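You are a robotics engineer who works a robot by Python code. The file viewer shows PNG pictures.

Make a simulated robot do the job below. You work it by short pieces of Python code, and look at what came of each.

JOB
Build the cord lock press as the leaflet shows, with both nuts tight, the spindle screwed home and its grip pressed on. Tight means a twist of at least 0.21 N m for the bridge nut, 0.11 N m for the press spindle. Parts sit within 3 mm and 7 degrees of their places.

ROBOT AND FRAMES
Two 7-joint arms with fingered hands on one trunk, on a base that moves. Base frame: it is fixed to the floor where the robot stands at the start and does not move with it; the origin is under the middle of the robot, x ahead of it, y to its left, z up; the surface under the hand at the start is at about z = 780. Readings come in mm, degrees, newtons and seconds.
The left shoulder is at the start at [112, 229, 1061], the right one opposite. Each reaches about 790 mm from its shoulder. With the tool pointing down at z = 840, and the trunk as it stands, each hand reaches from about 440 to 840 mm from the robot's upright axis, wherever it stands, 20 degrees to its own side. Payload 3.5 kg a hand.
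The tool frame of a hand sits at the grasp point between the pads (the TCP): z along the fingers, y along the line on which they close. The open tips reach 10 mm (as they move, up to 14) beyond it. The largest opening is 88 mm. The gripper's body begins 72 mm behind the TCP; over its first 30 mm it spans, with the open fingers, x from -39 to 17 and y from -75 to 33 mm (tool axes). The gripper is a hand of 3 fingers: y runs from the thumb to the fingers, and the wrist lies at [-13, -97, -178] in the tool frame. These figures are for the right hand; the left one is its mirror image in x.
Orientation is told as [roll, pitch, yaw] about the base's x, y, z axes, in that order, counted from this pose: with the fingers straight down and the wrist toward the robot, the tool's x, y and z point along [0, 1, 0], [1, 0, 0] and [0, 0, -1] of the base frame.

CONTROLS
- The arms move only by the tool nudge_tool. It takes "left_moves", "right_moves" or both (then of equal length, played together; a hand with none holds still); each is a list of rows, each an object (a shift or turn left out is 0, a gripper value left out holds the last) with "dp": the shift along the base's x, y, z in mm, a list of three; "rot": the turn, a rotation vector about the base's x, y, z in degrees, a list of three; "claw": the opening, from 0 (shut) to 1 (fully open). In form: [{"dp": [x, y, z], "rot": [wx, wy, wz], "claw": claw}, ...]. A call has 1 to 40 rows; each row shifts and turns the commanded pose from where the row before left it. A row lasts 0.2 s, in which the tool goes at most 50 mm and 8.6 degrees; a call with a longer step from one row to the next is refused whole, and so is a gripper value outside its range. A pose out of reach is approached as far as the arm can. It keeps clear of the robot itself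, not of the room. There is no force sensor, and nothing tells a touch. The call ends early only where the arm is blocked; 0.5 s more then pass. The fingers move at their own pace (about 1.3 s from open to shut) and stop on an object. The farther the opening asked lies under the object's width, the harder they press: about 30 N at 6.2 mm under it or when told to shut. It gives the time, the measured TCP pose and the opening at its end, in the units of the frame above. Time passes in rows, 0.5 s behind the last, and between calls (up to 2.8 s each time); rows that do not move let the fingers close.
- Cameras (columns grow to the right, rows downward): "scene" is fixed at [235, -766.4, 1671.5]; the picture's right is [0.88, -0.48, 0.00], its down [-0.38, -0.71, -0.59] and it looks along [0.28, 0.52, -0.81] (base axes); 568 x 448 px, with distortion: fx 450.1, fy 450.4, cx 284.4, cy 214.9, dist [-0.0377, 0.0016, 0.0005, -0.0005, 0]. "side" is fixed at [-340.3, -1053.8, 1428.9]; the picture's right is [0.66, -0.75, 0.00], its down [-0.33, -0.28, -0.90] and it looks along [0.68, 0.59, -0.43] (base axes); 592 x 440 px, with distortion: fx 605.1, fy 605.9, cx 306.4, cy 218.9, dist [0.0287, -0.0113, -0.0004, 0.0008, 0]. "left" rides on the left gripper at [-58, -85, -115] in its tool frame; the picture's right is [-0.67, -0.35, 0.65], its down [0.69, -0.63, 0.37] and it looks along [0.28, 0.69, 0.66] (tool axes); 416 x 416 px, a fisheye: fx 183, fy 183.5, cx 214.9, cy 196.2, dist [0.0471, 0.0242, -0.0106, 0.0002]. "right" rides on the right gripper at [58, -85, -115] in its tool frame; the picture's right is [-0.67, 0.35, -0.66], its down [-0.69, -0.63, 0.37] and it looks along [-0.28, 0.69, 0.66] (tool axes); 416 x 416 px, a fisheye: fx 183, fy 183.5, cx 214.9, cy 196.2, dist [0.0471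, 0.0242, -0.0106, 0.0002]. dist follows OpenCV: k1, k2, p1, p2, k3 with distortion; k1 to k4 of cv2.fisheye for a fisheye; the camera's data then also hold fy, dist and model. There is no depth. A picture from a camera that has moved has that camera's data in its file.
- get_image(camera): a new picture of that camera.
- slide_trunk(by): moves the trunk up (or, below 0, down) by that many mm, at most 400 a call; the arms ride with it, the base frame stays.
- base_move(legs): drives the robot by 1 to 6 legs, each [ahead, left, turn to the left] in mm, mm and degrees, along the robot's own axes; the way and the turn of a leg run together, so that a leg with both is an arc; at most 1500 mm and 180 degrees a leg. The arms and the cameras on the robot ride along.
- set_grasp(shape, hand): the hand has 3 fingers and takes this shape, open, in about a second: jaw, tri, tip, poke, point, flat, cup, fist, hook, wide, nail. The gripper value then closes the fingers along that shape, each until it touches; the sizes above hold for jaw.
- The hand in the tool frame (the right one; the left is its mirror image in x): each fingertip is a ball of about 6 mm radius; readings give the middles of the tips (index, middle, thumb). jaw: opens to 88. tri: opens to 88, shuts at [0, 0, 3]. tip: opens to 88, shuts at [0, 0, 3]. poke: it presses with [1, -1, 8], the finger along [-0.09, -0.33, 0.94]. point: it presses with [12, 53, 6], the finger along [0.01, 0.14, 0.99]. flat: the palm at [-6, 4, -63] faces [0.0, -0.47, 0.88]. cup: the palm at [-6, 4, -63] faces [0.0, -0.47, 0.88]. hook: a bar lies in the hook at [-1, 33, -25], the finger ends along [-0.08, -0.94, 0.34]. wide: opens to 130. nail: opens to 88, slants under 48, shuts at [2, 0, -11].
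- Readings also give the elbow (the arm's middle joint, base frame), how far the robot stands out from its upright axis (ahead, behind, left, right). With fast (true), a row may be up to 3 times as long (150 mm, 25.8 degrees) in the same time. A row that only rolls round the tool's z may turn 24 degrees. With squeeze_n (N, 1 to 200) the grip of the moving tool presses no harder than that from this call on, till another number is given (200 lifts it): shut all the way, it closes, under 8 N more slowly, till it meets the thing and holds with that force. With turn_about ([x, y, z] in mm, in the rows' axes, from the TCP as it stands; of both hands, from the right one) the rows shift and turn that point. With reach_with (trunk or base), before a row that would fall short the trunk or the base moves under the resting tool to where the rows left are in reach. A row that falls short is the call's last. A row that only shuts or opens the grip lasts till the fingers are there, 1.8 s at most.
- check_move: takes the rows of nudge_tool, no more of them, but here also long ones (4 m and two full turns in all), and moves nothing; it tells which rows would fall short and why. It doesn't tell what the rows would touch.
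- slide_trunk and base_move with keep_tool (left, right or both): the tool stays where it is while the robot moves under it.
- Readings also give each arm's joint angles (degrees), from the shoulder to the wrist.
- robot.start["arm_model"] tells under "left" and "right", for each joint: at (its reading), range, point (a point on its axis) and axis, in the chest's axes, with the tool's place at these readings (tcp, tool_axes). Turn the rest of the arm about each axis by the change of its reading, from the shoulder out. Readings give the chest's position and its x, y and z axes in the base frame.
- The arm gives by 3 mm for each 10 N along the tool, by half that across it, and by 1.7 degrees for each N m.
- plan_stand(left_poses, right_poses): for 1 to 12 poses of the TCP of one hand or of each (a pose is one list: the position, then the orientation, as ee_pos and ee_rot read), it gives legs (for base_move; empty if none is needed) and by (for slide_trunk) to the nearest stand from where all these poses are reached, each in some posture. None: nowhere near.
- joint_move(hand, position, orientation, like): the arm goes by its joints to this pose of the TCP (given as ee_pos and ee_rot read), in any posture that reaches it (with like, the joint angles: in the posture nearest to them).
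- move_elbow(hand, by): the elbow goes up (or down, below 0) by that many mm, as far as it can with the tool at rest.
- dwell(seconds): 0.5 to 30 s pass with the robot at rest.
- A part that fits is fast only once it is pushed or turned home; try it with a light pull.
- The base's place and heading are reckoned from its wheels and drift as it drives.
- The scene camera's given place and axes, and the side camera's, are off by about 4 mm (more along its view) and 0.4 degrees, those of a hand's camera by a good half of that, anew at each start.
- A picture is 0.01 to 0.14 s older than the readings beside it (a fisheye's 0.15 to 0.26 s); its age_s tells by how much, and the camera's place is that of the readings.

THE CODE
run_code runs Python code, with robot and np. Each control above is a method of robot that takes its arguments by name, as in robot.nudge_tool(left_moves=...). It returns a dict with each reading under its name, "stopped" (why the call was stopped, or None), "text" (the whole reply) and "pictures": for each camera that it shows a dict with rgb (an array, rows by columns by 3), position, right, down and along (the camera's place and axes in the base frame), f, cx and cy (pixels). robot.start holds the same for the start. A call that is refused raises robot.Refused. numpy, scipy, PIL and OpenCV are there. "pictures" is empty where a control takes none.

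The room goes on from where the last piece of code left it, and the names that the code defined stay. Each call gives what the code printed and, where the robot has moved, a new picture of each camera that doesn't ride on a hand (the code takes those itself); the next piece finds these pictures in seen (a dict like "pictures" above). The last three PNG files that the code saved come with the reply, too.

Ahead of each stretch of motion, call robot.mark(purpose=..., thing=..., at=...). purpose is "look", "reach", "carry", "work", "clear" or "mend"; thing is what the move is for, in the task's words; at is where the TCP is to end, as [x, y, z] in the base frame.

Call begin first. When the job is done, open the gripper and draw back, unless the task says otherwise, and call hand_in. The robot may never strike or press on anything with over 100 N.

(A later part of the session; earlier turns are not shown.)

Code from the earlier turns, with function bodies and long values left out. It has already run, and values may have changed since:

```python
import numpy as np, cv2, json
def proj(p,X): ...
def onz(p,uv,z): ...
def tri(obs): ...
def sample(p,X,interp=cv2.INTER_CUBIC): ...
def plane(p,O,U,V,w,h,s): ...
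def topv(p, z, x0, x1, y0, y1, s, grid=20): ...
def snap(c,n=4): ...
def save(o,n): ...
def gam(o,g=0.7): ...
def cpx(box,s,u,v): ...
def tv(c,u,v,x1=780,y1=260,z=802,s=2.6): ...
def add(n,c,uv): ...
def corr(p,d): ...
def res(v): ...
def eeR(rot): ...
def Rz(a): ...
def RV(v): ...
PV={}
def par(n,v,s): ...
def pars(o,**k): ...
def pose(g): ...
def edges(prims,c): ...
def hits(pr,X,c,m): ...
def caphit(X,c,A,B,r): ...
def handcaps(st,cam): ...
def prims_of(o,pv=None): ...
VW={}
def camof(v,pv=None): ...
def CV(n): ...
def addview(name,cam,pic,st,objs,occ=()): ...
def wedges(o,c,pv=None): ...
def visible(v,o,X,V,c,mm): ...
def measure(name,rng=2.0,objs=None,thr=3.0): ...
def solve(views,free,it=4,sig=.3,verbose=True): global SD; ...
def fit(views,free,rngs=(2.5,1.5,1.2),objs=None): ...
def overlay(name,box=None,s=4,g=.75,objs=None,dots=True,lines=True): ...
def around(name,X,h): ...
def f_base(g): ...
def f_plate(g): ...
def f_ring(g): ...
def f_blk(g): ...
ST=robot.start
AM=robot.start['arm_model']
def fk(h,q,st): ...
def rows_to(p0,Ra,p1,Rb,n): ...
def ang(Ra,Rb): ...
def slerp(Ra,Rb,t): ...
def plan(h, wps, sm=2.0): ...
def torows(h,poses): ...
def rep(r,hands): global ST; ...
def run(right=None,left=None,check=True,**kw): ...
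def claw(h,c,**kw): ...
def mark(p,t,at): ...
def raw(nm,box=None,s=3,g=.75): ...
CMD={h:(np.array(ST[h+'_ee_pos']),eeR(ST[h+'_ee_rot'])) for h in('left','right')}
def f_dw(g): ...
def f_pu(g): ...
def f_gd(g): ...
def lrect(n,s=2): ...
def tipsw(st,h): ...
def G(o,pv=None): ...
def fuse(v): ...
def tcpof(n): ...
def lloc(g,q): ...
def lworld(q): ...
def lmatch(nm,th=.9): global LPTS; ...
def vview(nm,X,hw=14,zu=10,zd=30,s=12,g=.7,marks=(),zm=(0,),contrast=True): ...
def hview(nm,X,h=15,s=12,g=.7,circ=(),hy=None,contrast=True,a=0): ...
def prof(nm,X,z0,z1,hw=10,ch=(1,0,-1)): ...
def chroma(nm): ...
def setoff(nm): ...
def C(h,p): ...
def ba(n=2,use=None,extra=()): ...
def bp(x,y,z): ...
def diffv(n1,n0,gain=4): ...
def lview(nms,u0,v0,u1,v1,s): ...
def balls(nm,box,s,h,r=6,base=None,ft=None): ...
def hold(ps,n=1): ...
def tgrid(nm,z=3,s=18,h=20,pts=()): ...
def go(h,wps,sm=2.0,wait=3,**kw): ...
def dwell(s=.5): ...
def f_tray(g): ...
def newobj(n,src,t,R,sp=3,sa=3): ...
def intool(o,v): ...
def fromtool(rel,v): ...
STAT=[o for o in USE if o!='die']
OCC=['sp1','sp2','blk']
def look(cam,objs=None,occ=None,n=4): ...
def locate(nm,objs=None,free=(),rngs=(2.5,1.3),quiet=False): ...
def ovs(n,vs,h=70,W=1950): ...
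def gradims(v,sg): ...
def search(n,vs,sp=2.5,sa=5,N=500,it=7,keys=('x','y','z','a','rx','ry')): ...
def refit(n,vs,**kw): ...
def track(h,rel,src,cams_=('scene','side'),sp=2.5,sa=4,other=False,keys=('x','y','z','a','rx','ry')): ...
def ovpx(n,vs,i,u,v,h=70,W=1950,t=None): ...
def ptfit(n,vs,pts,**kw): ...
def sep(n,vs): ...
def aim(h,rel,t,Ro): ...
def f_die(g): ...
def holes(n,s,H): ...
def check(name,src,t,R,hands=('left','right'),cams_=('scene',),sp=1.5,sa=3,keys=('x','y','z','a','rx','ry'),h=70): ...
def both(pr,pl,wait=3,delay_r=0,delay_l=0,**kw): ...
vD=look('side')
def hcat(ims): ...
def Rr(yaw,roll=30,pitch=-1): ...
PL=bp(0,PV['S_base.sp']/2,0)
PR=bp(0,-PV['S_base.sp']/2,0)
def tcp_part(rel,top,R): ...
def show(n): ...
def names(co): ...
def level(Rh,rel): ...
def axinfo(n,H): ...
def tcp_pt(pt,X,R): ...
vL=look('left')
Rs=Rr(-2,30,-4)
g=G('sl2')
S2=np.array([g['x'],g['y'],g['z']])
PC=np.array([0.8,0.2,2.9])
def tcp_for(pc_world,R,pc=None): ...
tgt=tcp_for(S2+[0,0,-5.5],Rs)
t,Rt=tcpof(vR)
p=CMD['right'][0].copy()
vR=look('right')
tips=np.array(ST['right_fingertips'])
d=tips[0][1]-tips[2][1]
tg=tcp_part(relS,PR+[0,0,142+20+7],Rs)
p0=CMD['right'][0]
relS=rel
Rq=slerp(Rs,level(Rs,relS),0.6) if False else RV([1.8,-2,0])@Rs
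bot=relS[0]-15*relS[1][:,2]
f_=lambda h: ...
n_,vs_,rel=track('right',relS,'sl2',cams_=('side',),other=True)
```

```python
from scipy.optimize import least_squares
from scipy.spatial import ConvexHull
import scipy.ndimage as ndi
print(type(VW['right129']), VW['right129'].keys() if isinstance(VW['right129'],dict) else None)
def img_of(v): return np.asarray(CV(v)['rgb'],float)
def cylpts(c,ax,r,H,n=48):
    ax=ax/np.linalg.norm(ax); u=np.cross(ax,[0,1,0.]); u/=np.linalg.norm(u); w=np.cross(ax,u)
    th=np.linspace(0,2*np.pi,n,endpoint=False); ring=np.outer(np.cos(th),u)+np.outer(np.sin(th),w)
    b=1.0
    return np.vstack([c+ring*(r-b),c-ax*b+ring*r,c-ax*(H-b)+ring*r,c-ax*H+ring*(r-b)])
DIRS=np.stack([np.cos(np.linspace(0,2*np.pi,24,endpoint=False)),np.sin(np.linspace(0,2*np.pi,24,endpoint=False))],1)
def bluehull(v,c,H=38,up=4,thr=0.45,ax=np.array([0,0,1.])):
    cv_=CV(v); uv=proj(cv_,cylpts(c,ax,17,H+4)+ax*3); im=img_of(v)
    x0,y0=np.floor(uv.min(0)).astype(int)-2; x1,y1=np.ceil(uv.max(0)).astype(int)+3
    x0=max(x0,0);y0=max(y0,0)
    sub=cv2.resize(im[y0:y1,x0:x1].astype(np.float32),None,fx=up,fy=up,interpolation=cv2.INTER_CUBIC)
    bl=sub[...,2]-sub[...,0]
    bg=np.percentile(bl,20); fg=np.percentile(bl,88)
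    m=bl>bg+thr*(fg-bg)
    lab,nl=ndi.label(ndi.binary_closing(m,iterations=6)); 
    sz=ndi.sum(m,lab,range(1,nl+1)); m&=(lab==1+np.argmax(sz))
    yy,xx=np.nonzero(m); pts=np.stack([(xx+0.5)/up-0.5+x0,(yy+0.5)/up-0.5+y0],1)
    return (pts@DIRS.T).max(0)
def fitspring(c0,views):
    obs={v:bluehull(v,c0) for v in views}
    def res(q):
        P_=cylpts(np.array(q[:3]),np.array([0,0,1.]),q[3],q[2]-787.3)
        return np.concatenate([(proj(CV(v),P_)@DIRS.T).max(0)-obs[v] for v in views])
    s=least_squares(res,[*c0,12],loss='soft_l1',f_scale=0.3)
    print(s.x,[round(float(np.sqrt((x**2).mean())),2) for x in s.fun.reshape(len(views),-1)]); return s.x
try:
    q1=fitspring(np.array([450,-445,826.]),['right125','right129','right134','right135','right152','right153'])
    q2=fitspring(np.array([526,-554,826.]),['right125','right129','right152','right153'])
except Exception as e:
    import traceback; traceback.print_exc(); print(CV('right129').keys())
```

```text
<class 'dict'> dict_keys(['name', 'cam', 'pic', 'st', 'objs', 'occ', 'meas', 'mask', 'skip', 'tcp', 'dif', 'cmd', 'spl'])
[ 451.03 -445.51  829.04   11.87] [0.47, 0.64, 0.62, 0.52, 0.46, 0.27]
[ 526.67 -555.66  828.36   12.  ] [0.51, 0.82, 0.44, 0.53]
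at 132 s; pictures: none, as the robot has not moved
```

```python
for nm,q in(('sp1',q1),('sp2',q2)):
    PV[nm+'.x'],PV[nm+'.y'],PV[nm+'.z']=q[:3]
PV['S_sp.H']=41.0
P1=np.array(q1[:3]); P2=np.array(q2[:3])
mark('clear','second sleeve',CMD['right'][0])
p0=CMD['right'][0]+[0,0.6,-2.2]
r=run(right=[[p0,Rq,0.15],[p0,Rq,0.47],[p0,Rq,0.47]])
Rs=Rr(-2,30,-4)
tgt=tcp_for(P1+[0,0,-9],Rs); print(tgt)
mark('reach','first spring',tgt)
r=go('right',[(p0+[0,-28,22],Rs,14,0.47),(C('right',tgt+[8,30,48]),Rs,32,0.47),(C('right',tgt+[0,0,25]),Rs,12,0.47)])
vR=look('right'); locate(vR)
print('want',tgt+[0,0,25])
save(overlay(vR,s=4,objs=STAT+['sp1','sp2']),'a.png')
```

```text
t 134.0 right [510.6, -265.8, 821.9] [32.0, -6.0, -2.2] err [-3.34  0.2   2.22] [ 0.12 -0.07 -0.02] w 40.0 [[0.3, 26.2, 4.9], [-7.2, -3.2, -39.4], [-0.4, -26.7, 2.3]]
[ 450.61 -447.64  822.13]
t 137.3 right [448.3, -447.8, 845.9] [30.0, -3.8, -2.1] err [-3.39  1.73  0.74] [ 0.01  0.2  -0.1 ] w 39.7 [[0.3, 26.2, 4.9], [-7.2, -3.2, -39.4], [-0.4, -26.7, 2.3]]
{'right161': (723, 0.22)}
right161 res [ 0.64  1.39 -0.31  0.08  0.04 -0.01] true [ 448.99 -446.92  845.98] off [-2.7   2.61  0.82] [ 0.11  0.21 -0.12]
want [ 450.61 -447.64  847.13]
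at 137 s; pictures: scene, side, a.png
```

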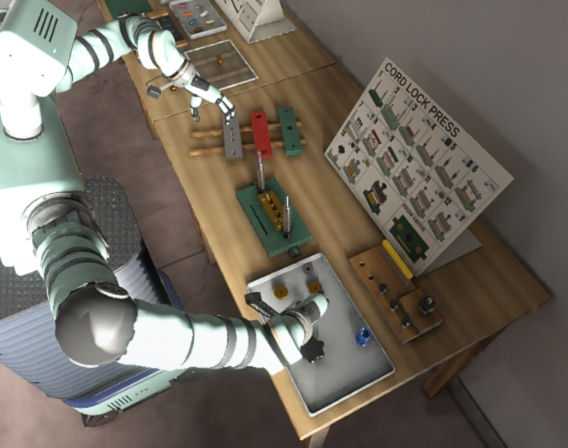

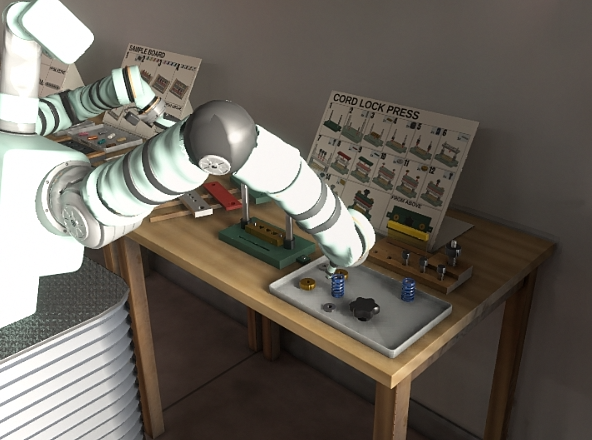

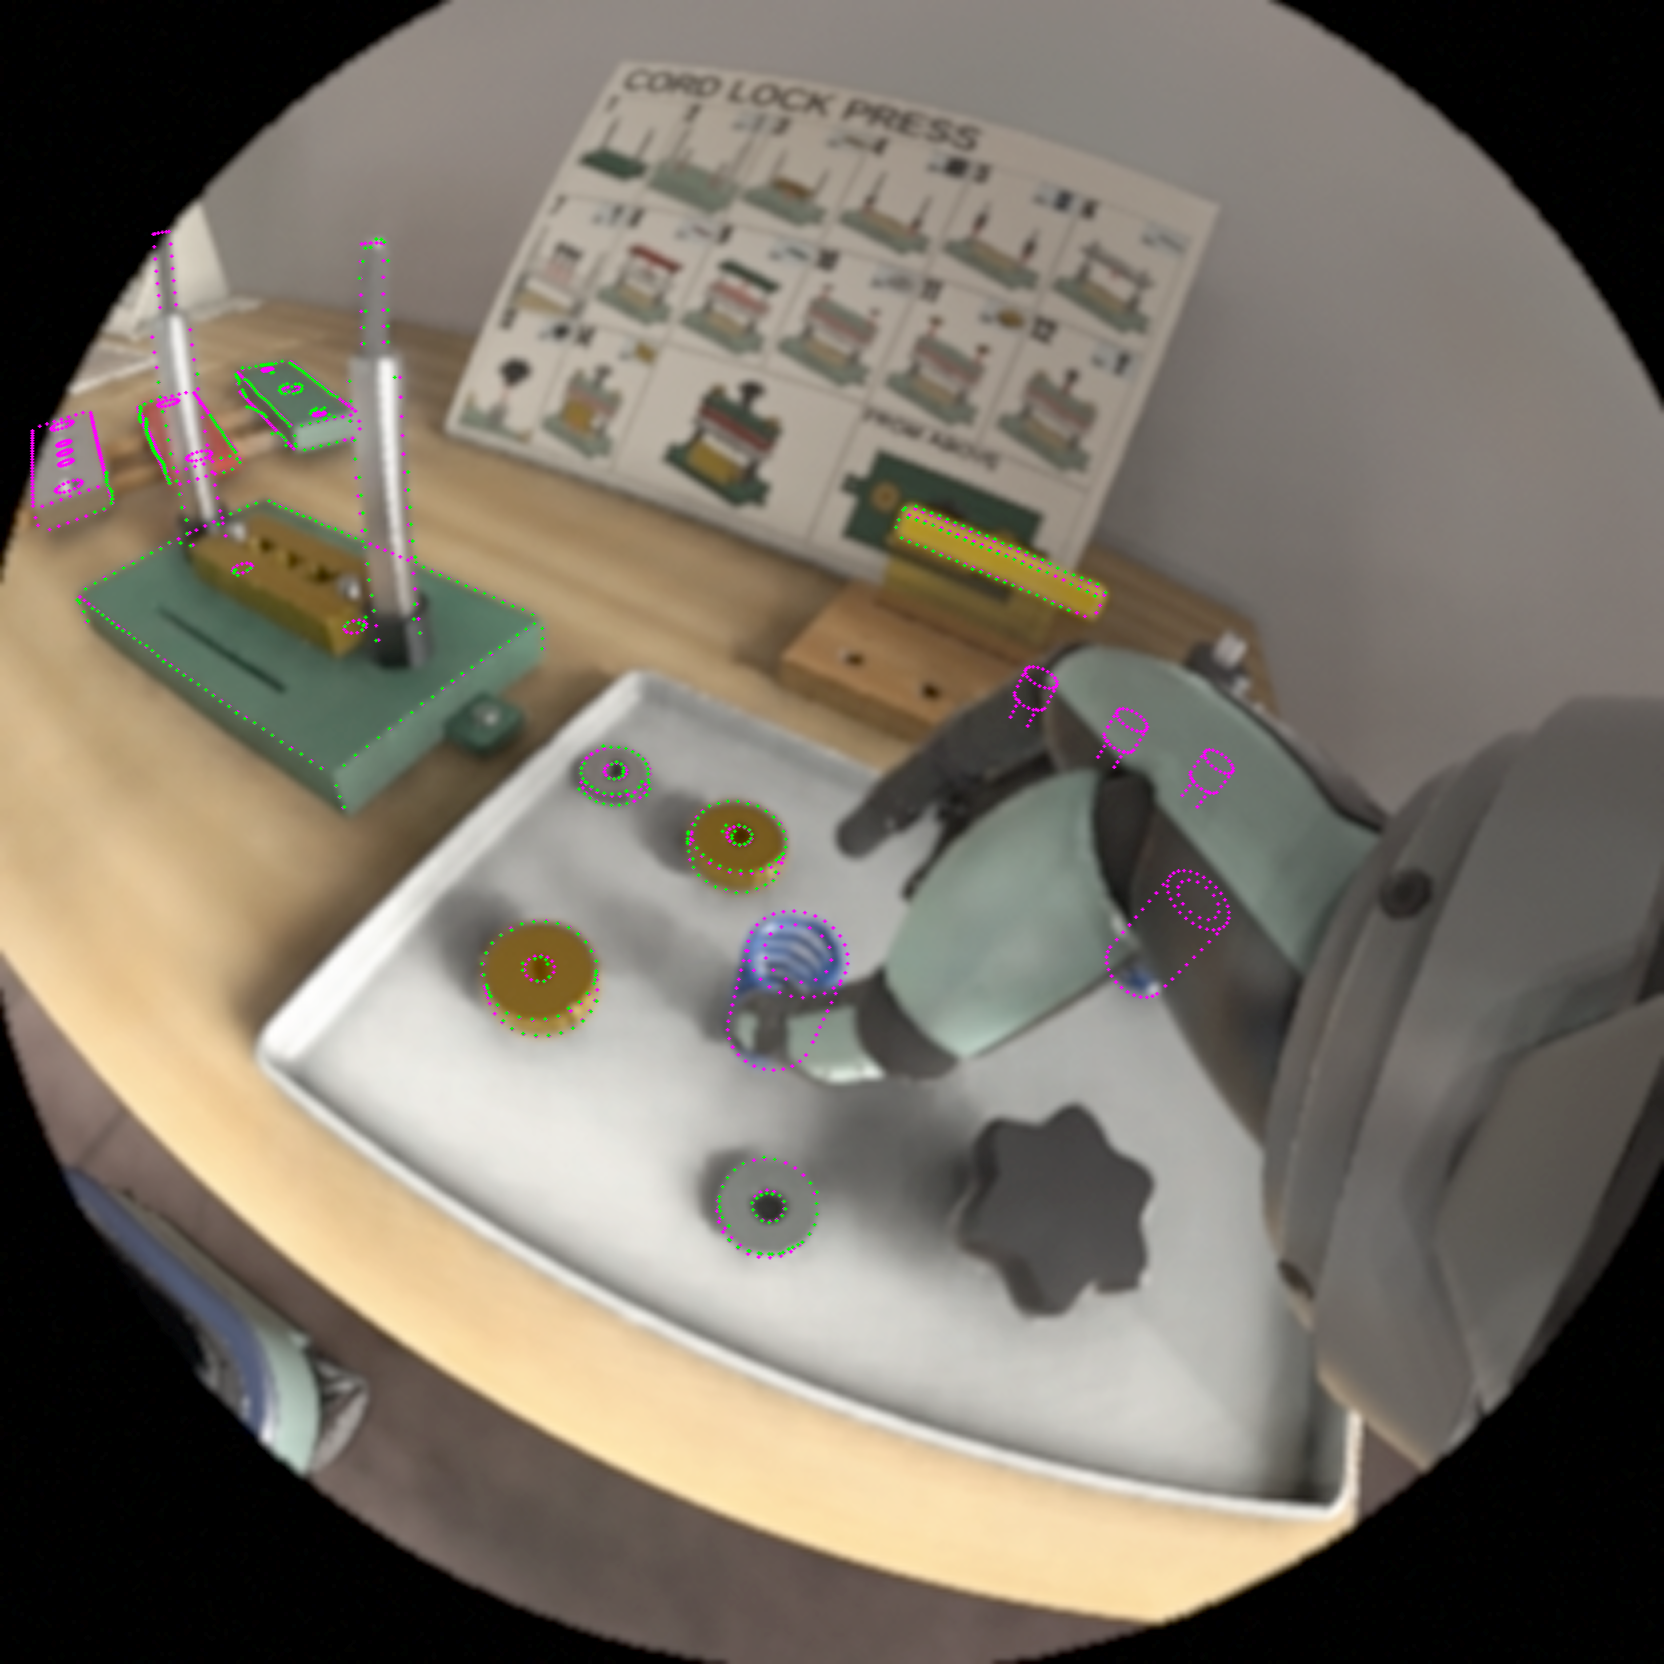

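```python
P1[2]=827.7; P2[2]=827.7; PV['sp1.z']=PV['sp2.z']=827.7; PV['S_sp.H']=40.3
tgt=tcp_for(P1+[0,0,-7],Rs)
r=go('right',[(C('right',tgt)-[0.6,0.4,0.8],Rs,6,0.47)],sm=1)
vR=look('right'); locate(vR)
print('want',tgt); t,Rt=tcpof(vR); print('top in tool',Rt.T@(P1-t),'pinch pt',Rt.T@(P1+[0,0,-7]-t))
save(overlay(vR,box=(150,170,270,290),s=8,objs=['sp1']),'a.png')
```

```text
t 139.2 right [451.6, -449.6, 822.2] [30.2, -3.8, -2.2] err [-1.11  1.05  1.03] [ 0.21  0.19 -0.19] w 39.7 [[0.3, 26.2, 4.9], [-7.2, -3.2, -39.4], [-0.4, -26.7, 2.3]]
{'right162': (655, 0.21)}
right162 res [-0.22  1.62  0.15 -0.04  0.04  0.06] true [ 451.3  -447.67  822.74] off [-1.41  2.97  1.58] [ 0.14  0.2  -0.1 ]
want [ 450.61 -447.64  822.79]
top in tool [ 4.36 -0.02 -3.22] pinch pt [ 0.85 -0.48  2.83]
at 139 s; pictures: scene, side, a.png
```

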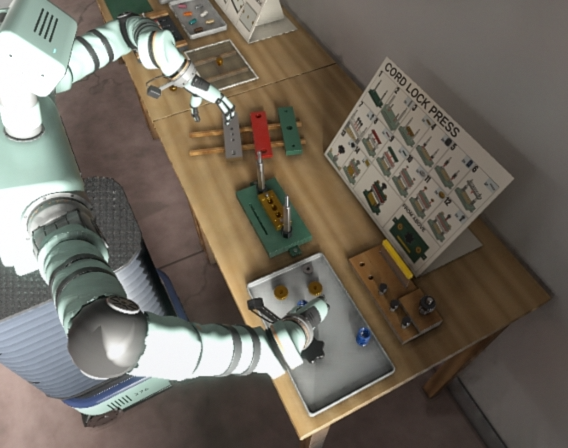

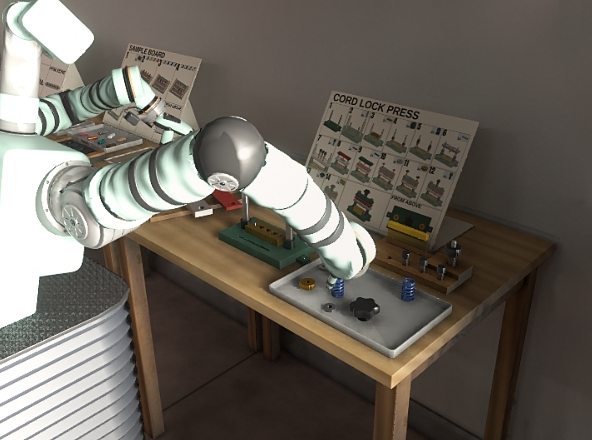

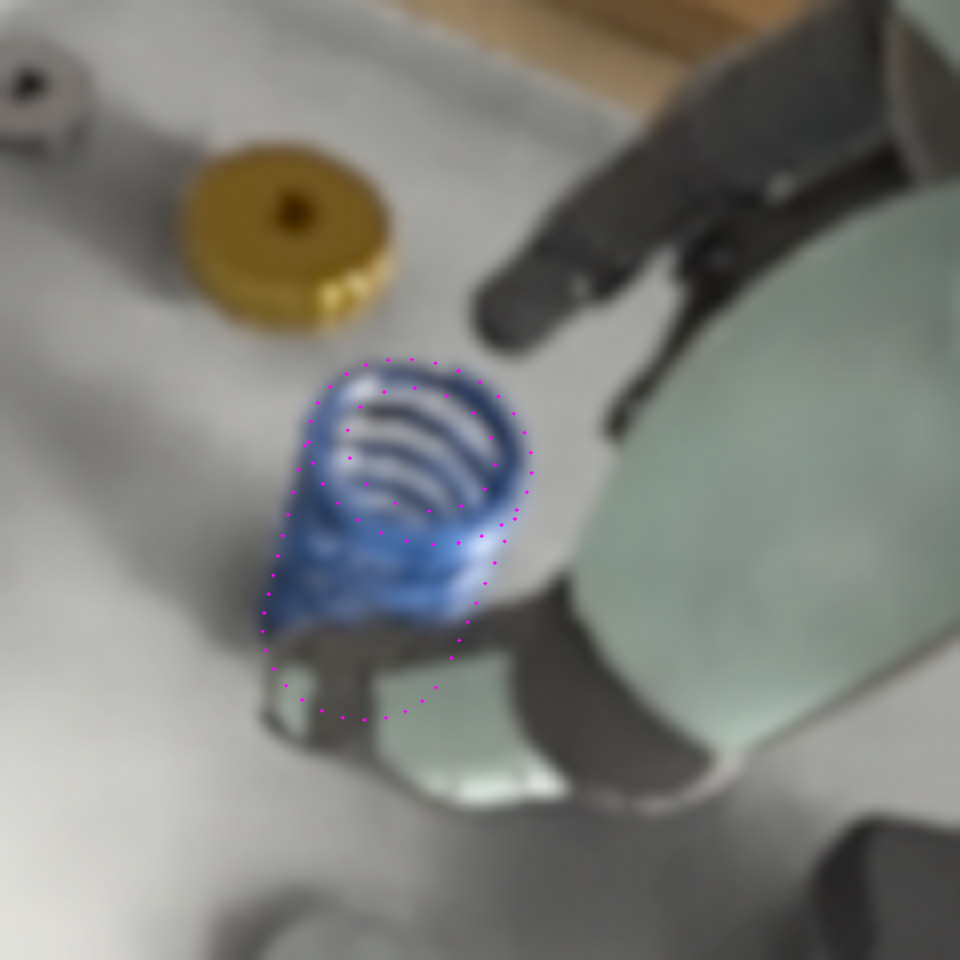

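```python
p=CMD['right'][0].copy()
r=run(right=[[p,Rs,0.13]]*3,squeeze_n=7)
OCC.remove('sp1')
vR=look('right'); locate(vR); relS=intool('sp1',vR); print(relS[0])
tips=np.array(ST['right_fingertips']); d=tips[0][1]-tips[2][1]; print(d)
save(overlay(vR,box=(150,170,270,290),s=8,objs=['sp1']),'b.png')
assert 27<d<35
tg=tcp_part(relS,PL+[0,0,142+40+8],Rs)
mark('carry','first spring to the left post',tcp_part(relS,PL+[0,0,60],Rs))
p0=CMD['right'][0]
r=go('right',[(p0+[0,0,14],Rs,7),(p0+[2,6,70],Rs,22),(np.array([478,-320,1002.]),Rs,38),(C('right',tg+[0,-10,12]),Rs,36),(C('right',tg),Rs,8)])
vR=look('right'); locate(vR); vL=look('left'); locate(vL); vD=look('side')
t,Rt=tcpof(vR); c0=t+Rt@relS[0]; print(c0)
def crop(v,X,h,W=600,marks=()):
    uv=proj(CV(v),np.array([X],float))[0]; d_=np.linalg.norm(CV(v)['position']-X); hp=h*CV(v)['f']/d_
    s=W/(2*hp); M=np.array([[s,0,W/2-s*uv[0]],[0,s,W/2-s*uv[1]]])
    im=cv2.warpAffine((255*(img_of(v)/255)**0.75).astype(np.uint8),M,(W,W),flags=cv2.INTER_CUBIC)
    for P_ in marks:
        for q in proj(CV(v),np.atleast_2d(P_)): cv2.circle(im,(int(round(s*(q[0]-uv[0])+W/2)),int(round(s*(q[1]-uv[1])+W/2))),1,(255,0,255),-1)
    return im
save(hcat([crop(v,c0-[0,0,20],45,marks=[cylpts(c0,np.array([0,0,1.]),12,40,24)]) for v in (vR,vL,vD)]),'a.png')
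```

```text
t 140.9 right [451.6, -449.6, 822.3] [30.0, -3.9, -2.1] err [-1.11  1.05  1.13] [ 0.   0.1 -0.1] w 14.0 [[0.8, 9.7, 2.3], [-7.2, -3.2, -39.4], [-0.4, -12.3, 2.2]]
{'right163': (663, 0.22)}
right163 res [-0.17  1.68  0.11  0.06  0.08  0.02] true [ 451.33 -447.69  822.79] off [-1.38  2.96  1.62] [ 0.13  0.2  -0.1 ]
[ 4.35 -0.06 -3.17]
22.0
Traceback (most recent call last):
  File "code93", line 8, in <module>
    assert 27<d<35
           ^^^^^^^
AssertionError
at 141 s; pictures: scene, side, b.png
```

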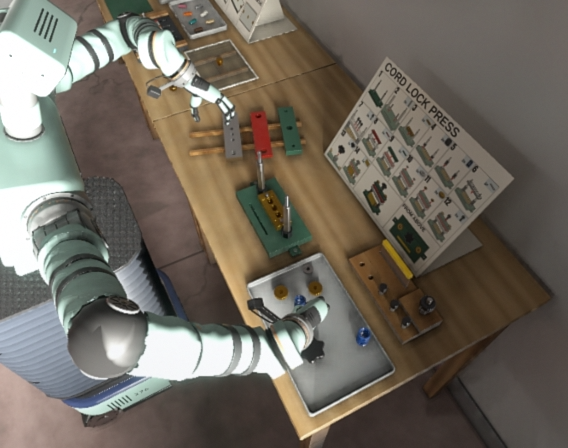

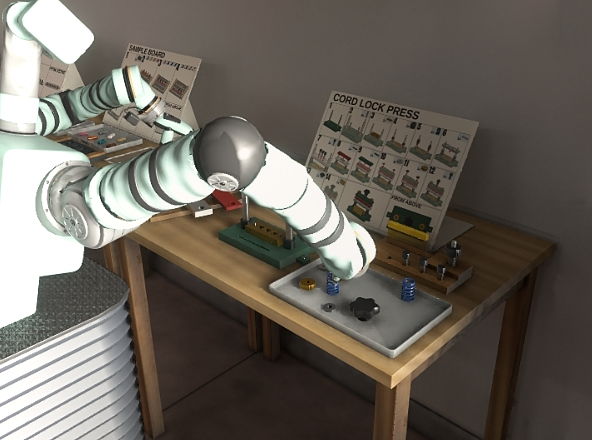

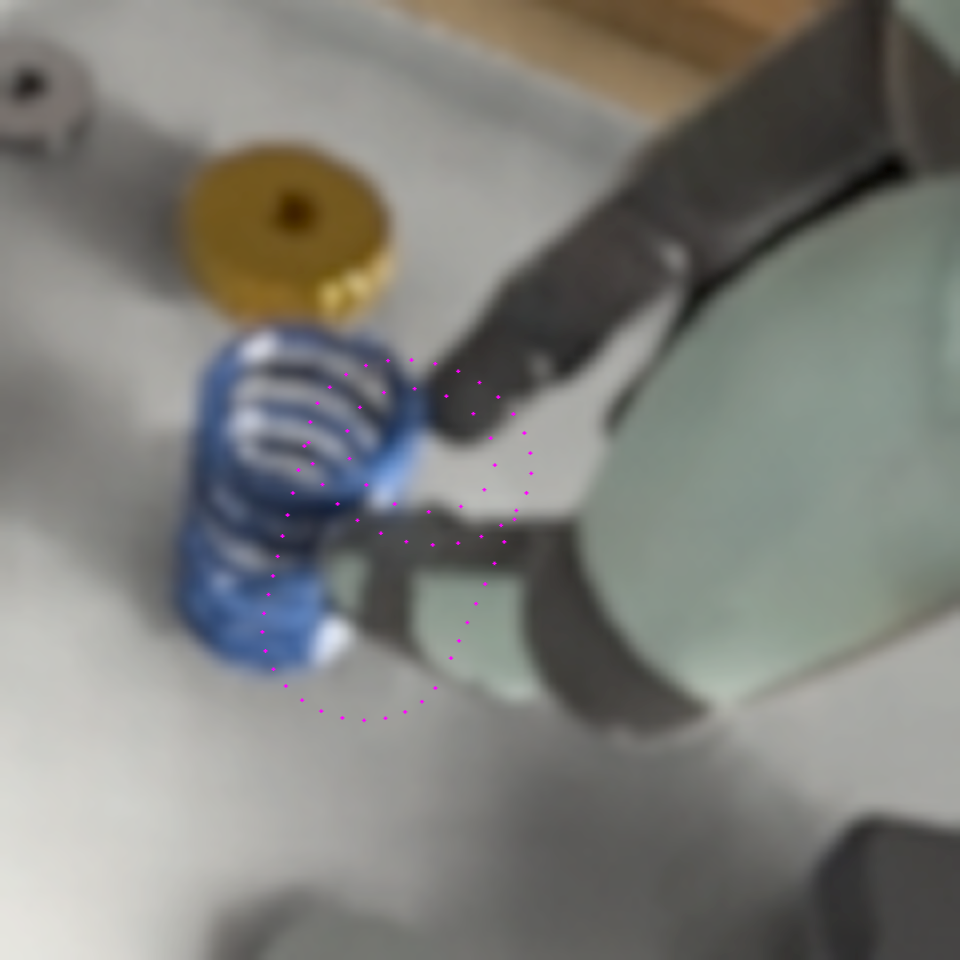

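```python
def fitspring2(c0,views):
    obs={v:bluehull(v,c0) for v in views}
    def res(q):
        P_=cylpts(np.array([q[0],q[1],827.9]),np.array([0,0,1.]),12,40.6)
        return np.concatenate([(proj(CV(v),P_)@DIRS.T).max(0)-obs[v] for v in views])
    s=least_squares(res,c0[:2],loss='cauchy',f_scale=0.4)
    print(s.x,np.round(s.fun,1)); return s.x
q=fitspring2(np.array([449,-432,827.7]),[vR])
P1[:2]=q; PV['sp1.x'],PV['sp1.y']=q
save(overlay(vR,box=(150,170,270,290),s=8,objs=['sp1']),'b.png')
```

```text
[ 450.53 -433.32] [-1.2 -1.2  1.   0.4 -0.2 -0.3 -0.1 -0.2 -0.3  0.1  0.3 -0.1 -0.  -1.  -0.9 -0.8 -0.5  0.4  0.8 -0.5 -1.1 -0.7 -1.2 -1.4]
at 141 s; pictures: b.png
```

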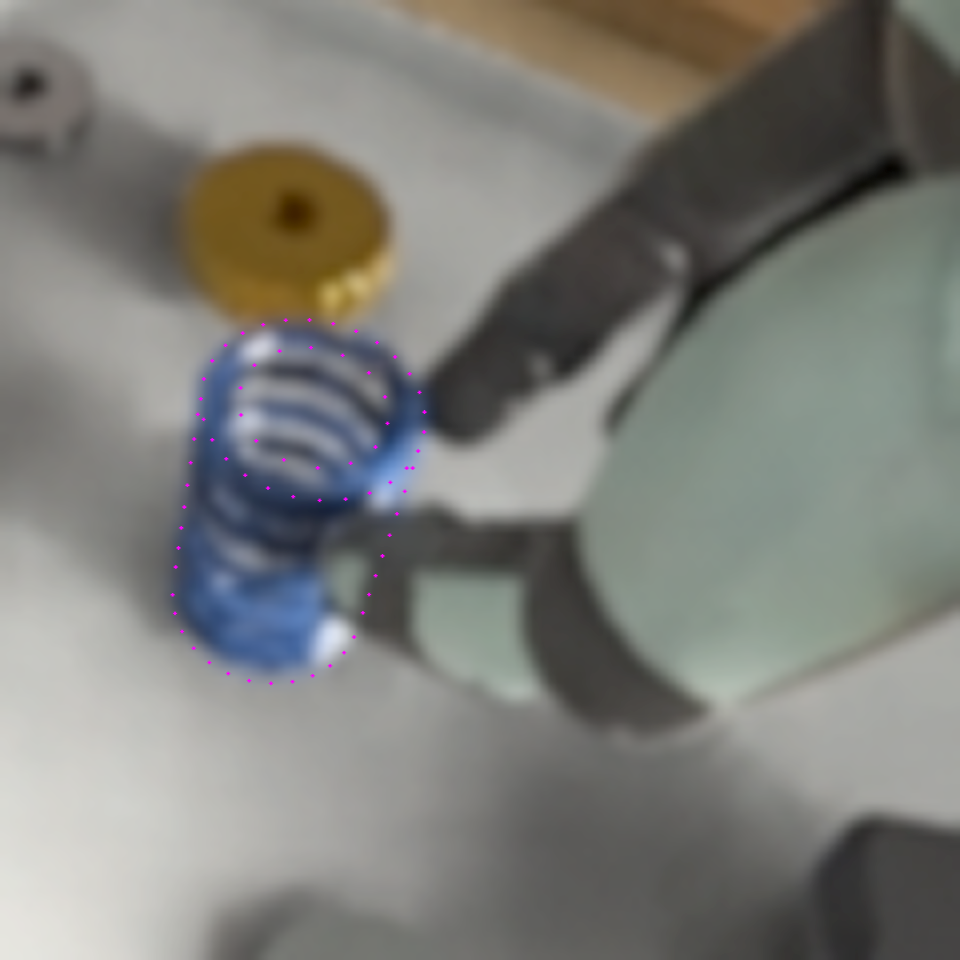

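```python
PCJ=np.array([-1.5,0.0,2.8])
Rs=Rr(-2,28,-2)
tgt=tcp_for(P1+[0,0,-8.5],Rs,PCJ); print(tgt)
mark('mend','first spring',tgt)
r=robot.set_grasp(shape='tri',hand='right'); rep(r,['right'])
r=go('right',[(C('right',tgt),Rs,5,0.48)],sm=1,wait=4)
vR=look('right'); locate(vR)
print('want',tgt); t,Rt=tcpof(vR); print('top in tool',Rt.T@(P1-t),'pinch pt',Rt.T@(P1+[0,0,-8.5]-t))
save(overlay(vR,box=(150,170,270,290),s=8,objs=['sp1']),'a.png')
```

```text
[ 450.42 -433.31  822.37]
t 141.9 right [451.6, -449.6, 822.3] [30.0, -3.9, -2.1] err [-1.11  1.05  1.13] [ 0.   0.1 -0.1] w 81.0 [[6.5, 45.6, 3.5], [-8.6, 47.1, 3.9], [0.0, -49.6, 1.4]]
t 144.1 right [448.5, -433.9, 820.6] [27.8, -1.9, -2.1] err [-3.29  2.37 -0.15] [-0.2   0.11 -0.11] w 42.2 [[7.1, 27.5, 2.8], [-8.4, 26.4, 2.8], [0.7, -27.2, 1.4]]
{'right164': (646, 0.21)}
right164 res [0.03 1.1  0.45 0.06 0.04 0.  ] true [ 449.8  -433.36  822.25] off [-1.99  2.91  1.5 ] [-0.1   0.15 -0.08]
want [ 450.42 -433.31  822.37]
top in tool [ 2.59  0.9  -4.76] pinch pt [-1.39  0.63  2.74]
at 144 s; pictures: scene, side, a.png
```

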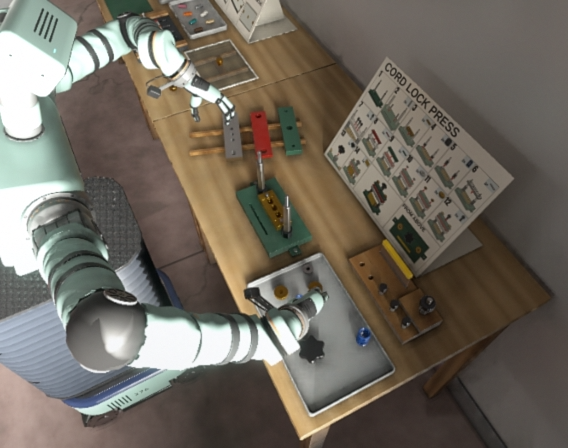

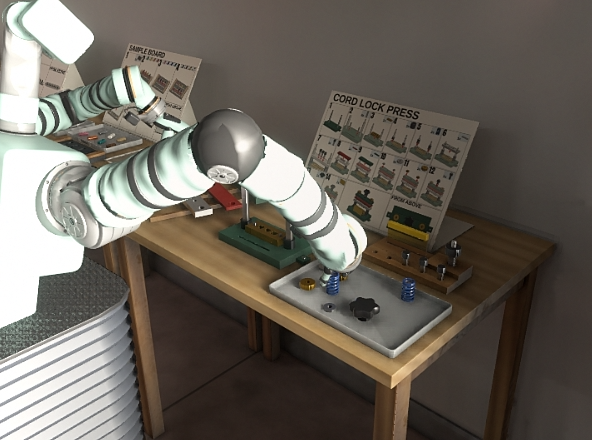

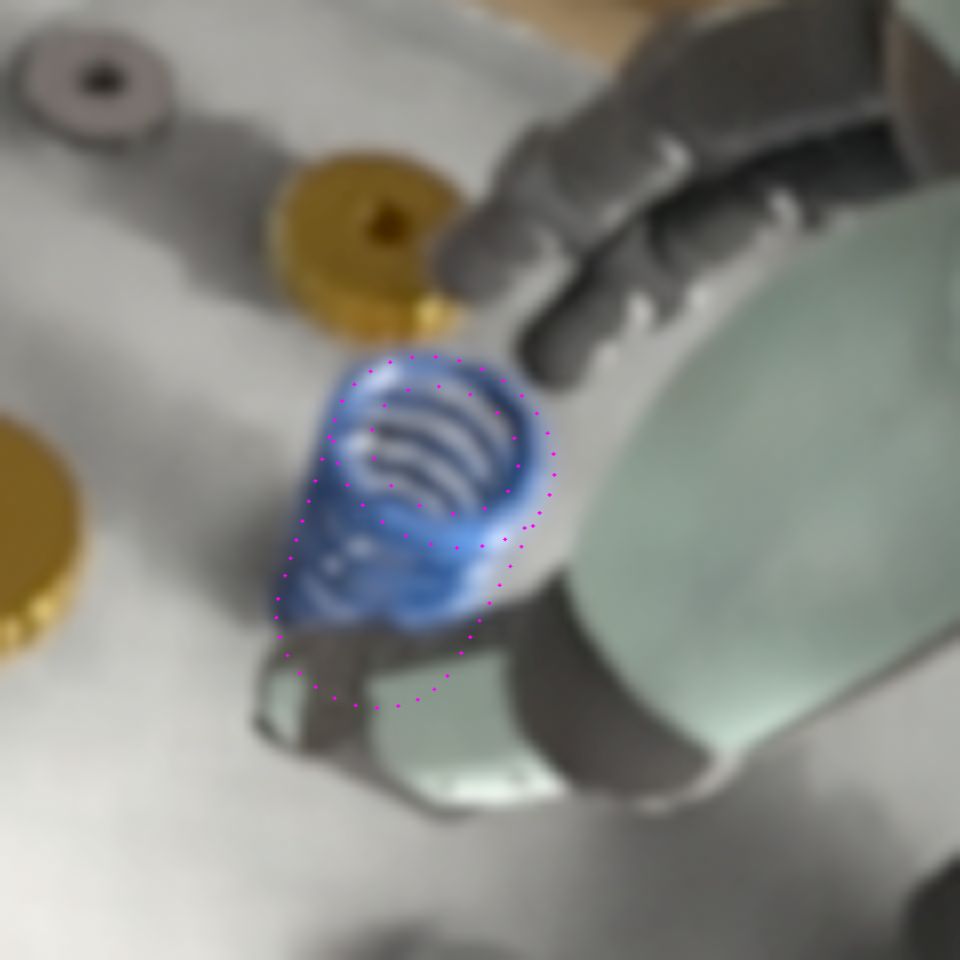

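```python
p=CMD['right'][0].copy()
r=run(right=[[p,Rs,0.13]]*3,squeeze_n=7)
vR=look('right'); locate(vR); relS=intool('sp1',vR); print(relS[0])
save(overlay(vR,box=(150,170,270,290),s=8,objs=['sp1']),'b.png')
```

```text
t 145.5 right [448.5, -433.9, 820.6] [27.8, -1.9, -2.1] err [-3.29  2.37 -0.15] [-0.2   0.11 -0.11] w 20.1 [[7.8, 14.8, 2.7], [-8.0, 13.8, 3.0], [-0.2, -16.0, 2.0]]
{'right165': (643, 0.2)}
right165 res [ 0.06  1.12  0.37  0.06  0.04 -0.  ] true [ 449.83 -433.33  822.12] off [-1.96  2.93  1.37] [-0.1   0.15 -0.09]
[ 2.63  0.87 -4.89]
at 146 s; pictures: scene, side, b.png
```

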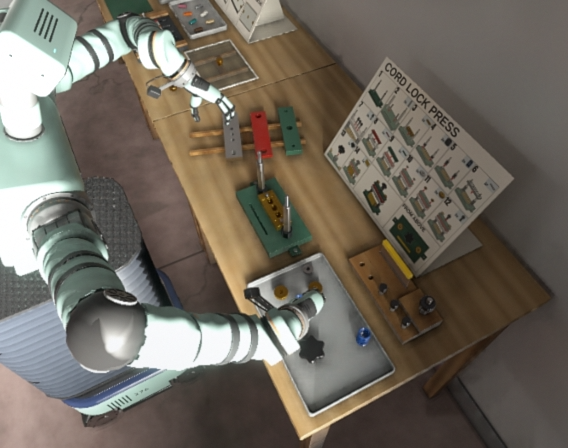

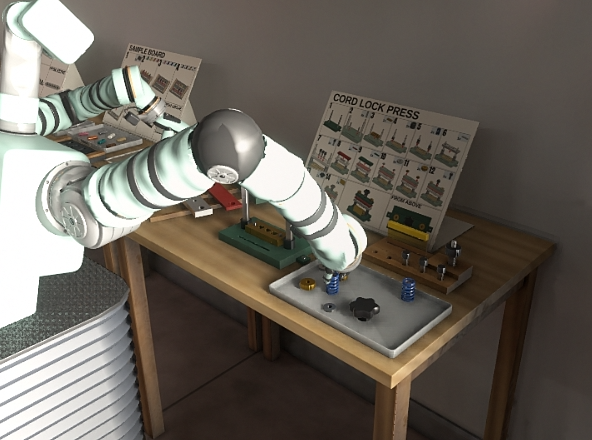

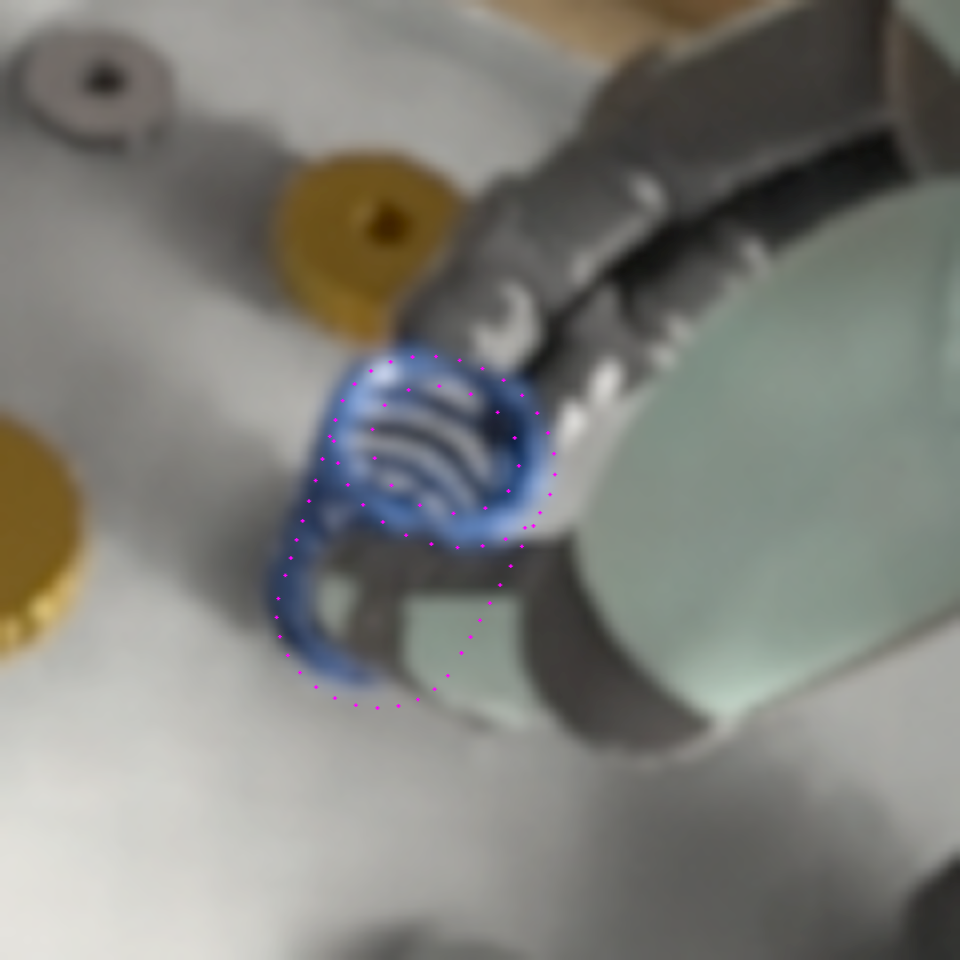

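```python
def crop(v,X,h,W=600,marks=()):
    X=np.array(X,float)
    uv=proj(CV(v),np.array([X],float))[0]; d_=np.linalg.norm(CV(v)['position']-X); hp=h*CV(v)['f']/d_
    s=W/(2*hp); M=np.array([[s,0,W/2-s*uv[0]],[0,s,W/2-s*uv[1]]])
    im=cv2.warpAffine((255*(img_of(v)/255)**0.75).astype(np.uint8),M,(W,W),flags=cv2.INTER_CUBIC)
    for P_ in marks:
        for q in proj(CV(v),np.atleast_2d(P_)): cv2.circle(im,(int(round(s*(q[0]-uv[0])+W/2)),int(round(s*(q[1]-uv[1])+W/2))),1,(255,0,255),-1)
    return im
_=crop(vR,P1,40)
tg=tcp_part(relS,PL+[0,0,142+40+8],Rs)
mark('carry','first spring to the left post',tcp_part(relS,PL+[0,0,60],Rs))
p0=CMD['right'][0]
r=go('right',[(p0+[0,0,14],Rs,7),(p0+[2,6,70],Rs,22),(np.array([474,-325,1000.]),Rs,38),(C('right',tg+[0,-10,12]),Rs,36),(C('right',tg),Rs,8)])
vR=look('right'); locate(vR); vL=look('left'); locate(vL); vD=look('side')
t,Rt=tcpof(vR); c0=t+Rt@relS[0]; print(c0)
save(hcat([crop(v,c0-[0,0,20],45,marks=[cylpts(c0,np.array([0,0,1.]),12,40,24)]) for v in (vR,vL,vD)]),'a.png')
```

```text
right hand would fall short: row 12, 13, 14, 15, 18 (row 12: joint 2, 7 at its end (1 is at the shoulder); short by 23.0 mm and 0.0 degrees; another posture of the arm reaches the last pose; with reach_with the robot looks for a place from which the rows are in reach)
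right fingertips at the last pose, as now bent (base frame): [[532.0, -117.0, 989.0], [531.0, -131.0, 982.0], [500.0, -124.0, 985.0]]
Traceback (most recent call last):
  File "code97", line 14, in <module>
    r=go('right',[(p0+[0,0,14],Rs,7),(p0+[2,6,70],Rs,22),(np.array([474,-325,1000.]),Rs,38),(C('right',tg+[0,-10,12]),Rs,36),(C('right',tg),Rs,8)])
  File "code40", line 2, in go
    def go(h,wps,sm=2.0,wait=3,**kw): return run(**{h:hold(plan(h,wps,sm),wait)},**kw)
                                             ~~~^^^^^^^^^^^^^^^^^^^^^^^^^^^^^^^^^^^^^^
RuntimeError: short
at 146 s; pictures: scene, side
```

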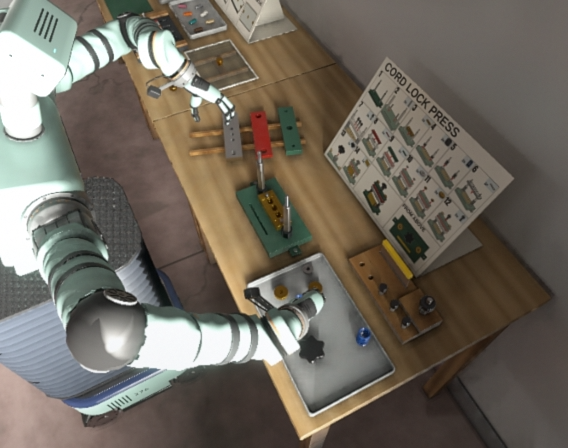

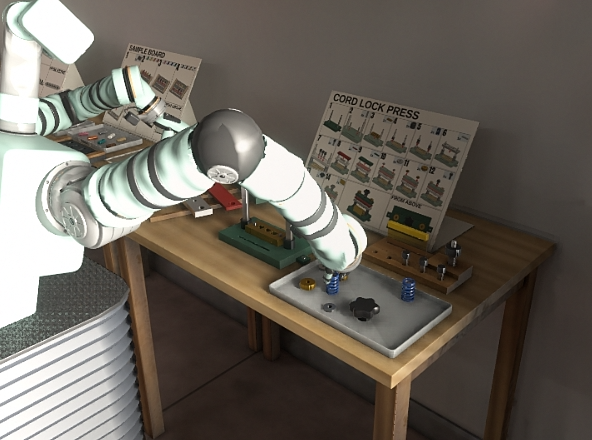

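```python
from scipy.spatial.transform import Rotation as Rot_
def rows_of(h,ps):
    p,R_=CMD[h]; out=[]
    for q,Q,c in ps:
        d={'dp':[float(x) for x in q-p],'rot':[float(x) for x in np.degrees(Rot_.from_matrix(Q@R_.T).as_rotvec())]}
        out.append(d); p,R_=q,Q
    return out
def chk(h,ps,full=False):
    r=robot.check_move(**{h+'_moves':rows_of(h,ps)}); tx=r['text']
    return tx if full else tx.split('\n')[0][:230]
print(ST['right_joint angles'],ST['right_elbow'])
for j in robot.start['arm_model']['right']['joints'] if 'joints' in robot.start['arm_model']['right'] else [robot.start['arm_model']['right']]: print(j)
for yaw,xm,zm in[(-2,500,995),(-2,520,995),(6,490,997),(12,490,997),(12,474,1000),(20,490,997)]:
    Rp=Rr(yaw,28,-2); tg=tcp_part(relS,PL+[0,0,142+40+7],Rp)
    ps=plan('right',[(p0+[0,0,14],Rs,7),(p0+[6,4,70],Rs,22),(np.array([xm,-320,zm*1.]),Rp,38),(C('right',tg+[0,-10,9]),Rp,36),(C('right',tg),Rp,8),(C('right',tg-[0,0,129]),Rp,20)])
    print(yaw,xm,zm,len(ps),chk('right',ps))
```

```text
[17.6, 124.7, -45.4, 111.9, 25.5, 23.8, 98.4] [142.8, -499.2, 1177.7]
{'at': [86.91, 147.04, -48.19, 109.1, 156.1, -89.3, 25.24], 'range': [[-66.0, 170.0], [-23.0, 147.0], [-147.0, 147.0], [2.0, 144.0], [-164.0, 164.0], [-164.0, 164.0], [-172.0, 172.0]], 'point': [[36.7, -171.3, 0.8], [56.5, -233.1, 19.0], [-1.4, -298.3, 42.4], [-119.0, -458.3, 118.7], [-59.3, -482.1, 189.9], [92.7, -485.4, 311.2], [136.9, -485.4, 278.5]], 'axis': [[-0.0013, -0.9549, 0.2971], [-0.0514, -0.2966, -0.9536], [-0.641, -0.7225, 0.2593], [-0.4722, 0.6374, 0.6089], [0.7816, -0.0166, 0.6236], [0.6217, -0.7832, 0.0019], [0.8051, -0.001, -0.5932]], 'slides': [False, False, False, False, False, False, False], 'tcp': [236.3, -472.9, 168.4], 'tool_axes': [[0.0, 1.0, -0.0017], [0.9582, 0.0005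, 0.286], [0.286, -0.0016, -0.9582]]}
-2 500 995 25 right hand would fall short: row 13, 14, 15, 16 (row 13: joint 2, 7 at its end (1 is at the shoulder); short by 37.0 mm and 1.0 degrees; another posture of the arm reaches the last pose; with reach_with the robot looks for a place
-2 520 995 25 right hand would fall short: row 13, 14, 15, 16 (row 13: joint 2, 7 at its end (1 is at the shoulder); short by 35.0 mm and 0.0 degrees; another posture of the arm reaches the last pose; with reach_with the robot looks for a place
6 490 997 25 right hand would fall short: row 14, 15, 16 (row 14: joint 2, 7 at its end (1 is at the shoulder); short by 21.0 mm and 0.0 degrees; another posture of the arm reaches the last pose; with reach_with the robot looks for a place fro
12 490 997 25 right hand would fall short: row 15, 16 (row 15: joint 2, 7 at its end (1 is at the shoulder); short by 17.0 mm and 0.0 degrees; another posture of the arm reaches the last pose; with reach_with the robot looks for a place from wh
12 474 1000 25 right hand would fall short: row 15, 16 (row 15: joint 2, 7 at its end (1 is at the shoulder); short by 17.0 mm and 0.0 degrees; another posture of the arm reaches the last pose; with reach_with the robot looks for a place from wh
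20 490 997 25 right hand would fall short: row 18 (row 18: joint 2, 7 at its end (1 is at the shoulder); short by 15.0 mm and 1.0 degrees; another posture of the arm reaches the last pose; with reach_with the robot looks for a place from which
at 146 s; pictures: scene, side
```

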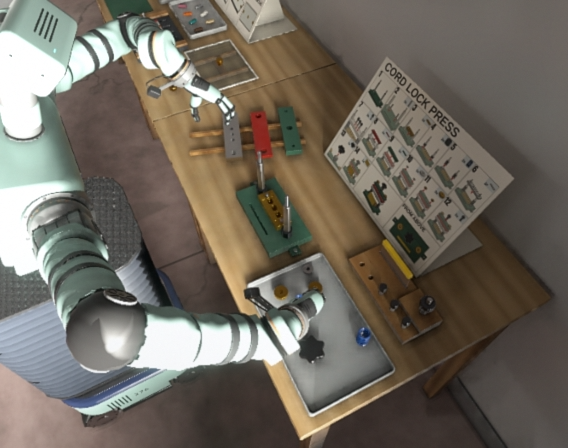

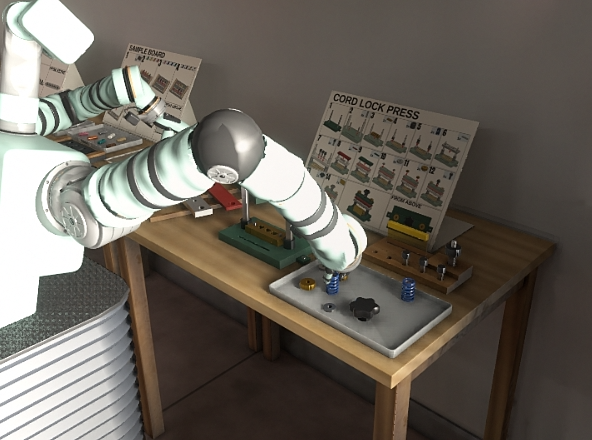

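```python
for yaw in(-2,8):
    Rp=Rr(yaw,28,-2); tg=tcp_part(relS,PR+[0,0,142+40+7],Rp)
    ps=plan('right',[(p0+[0,0,14],Rs,7),(p0+[6,4,70],Rs,22),(C('right',tg+[-14,-45,8]),Rp,36),(C('right',tg+[0,-5,7]),Rp,20),(C('right',tg),Rp,8),(C('right',tg-[0,0,129]),Rp,20)])
    print(yaw,len(ps),chk('right',ps))
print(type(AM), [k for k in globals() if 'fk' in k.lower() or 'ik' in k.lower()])
```

```text
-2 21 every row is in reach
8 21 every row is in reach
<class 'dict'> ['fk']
at 146 s; pictures: scene, side
```

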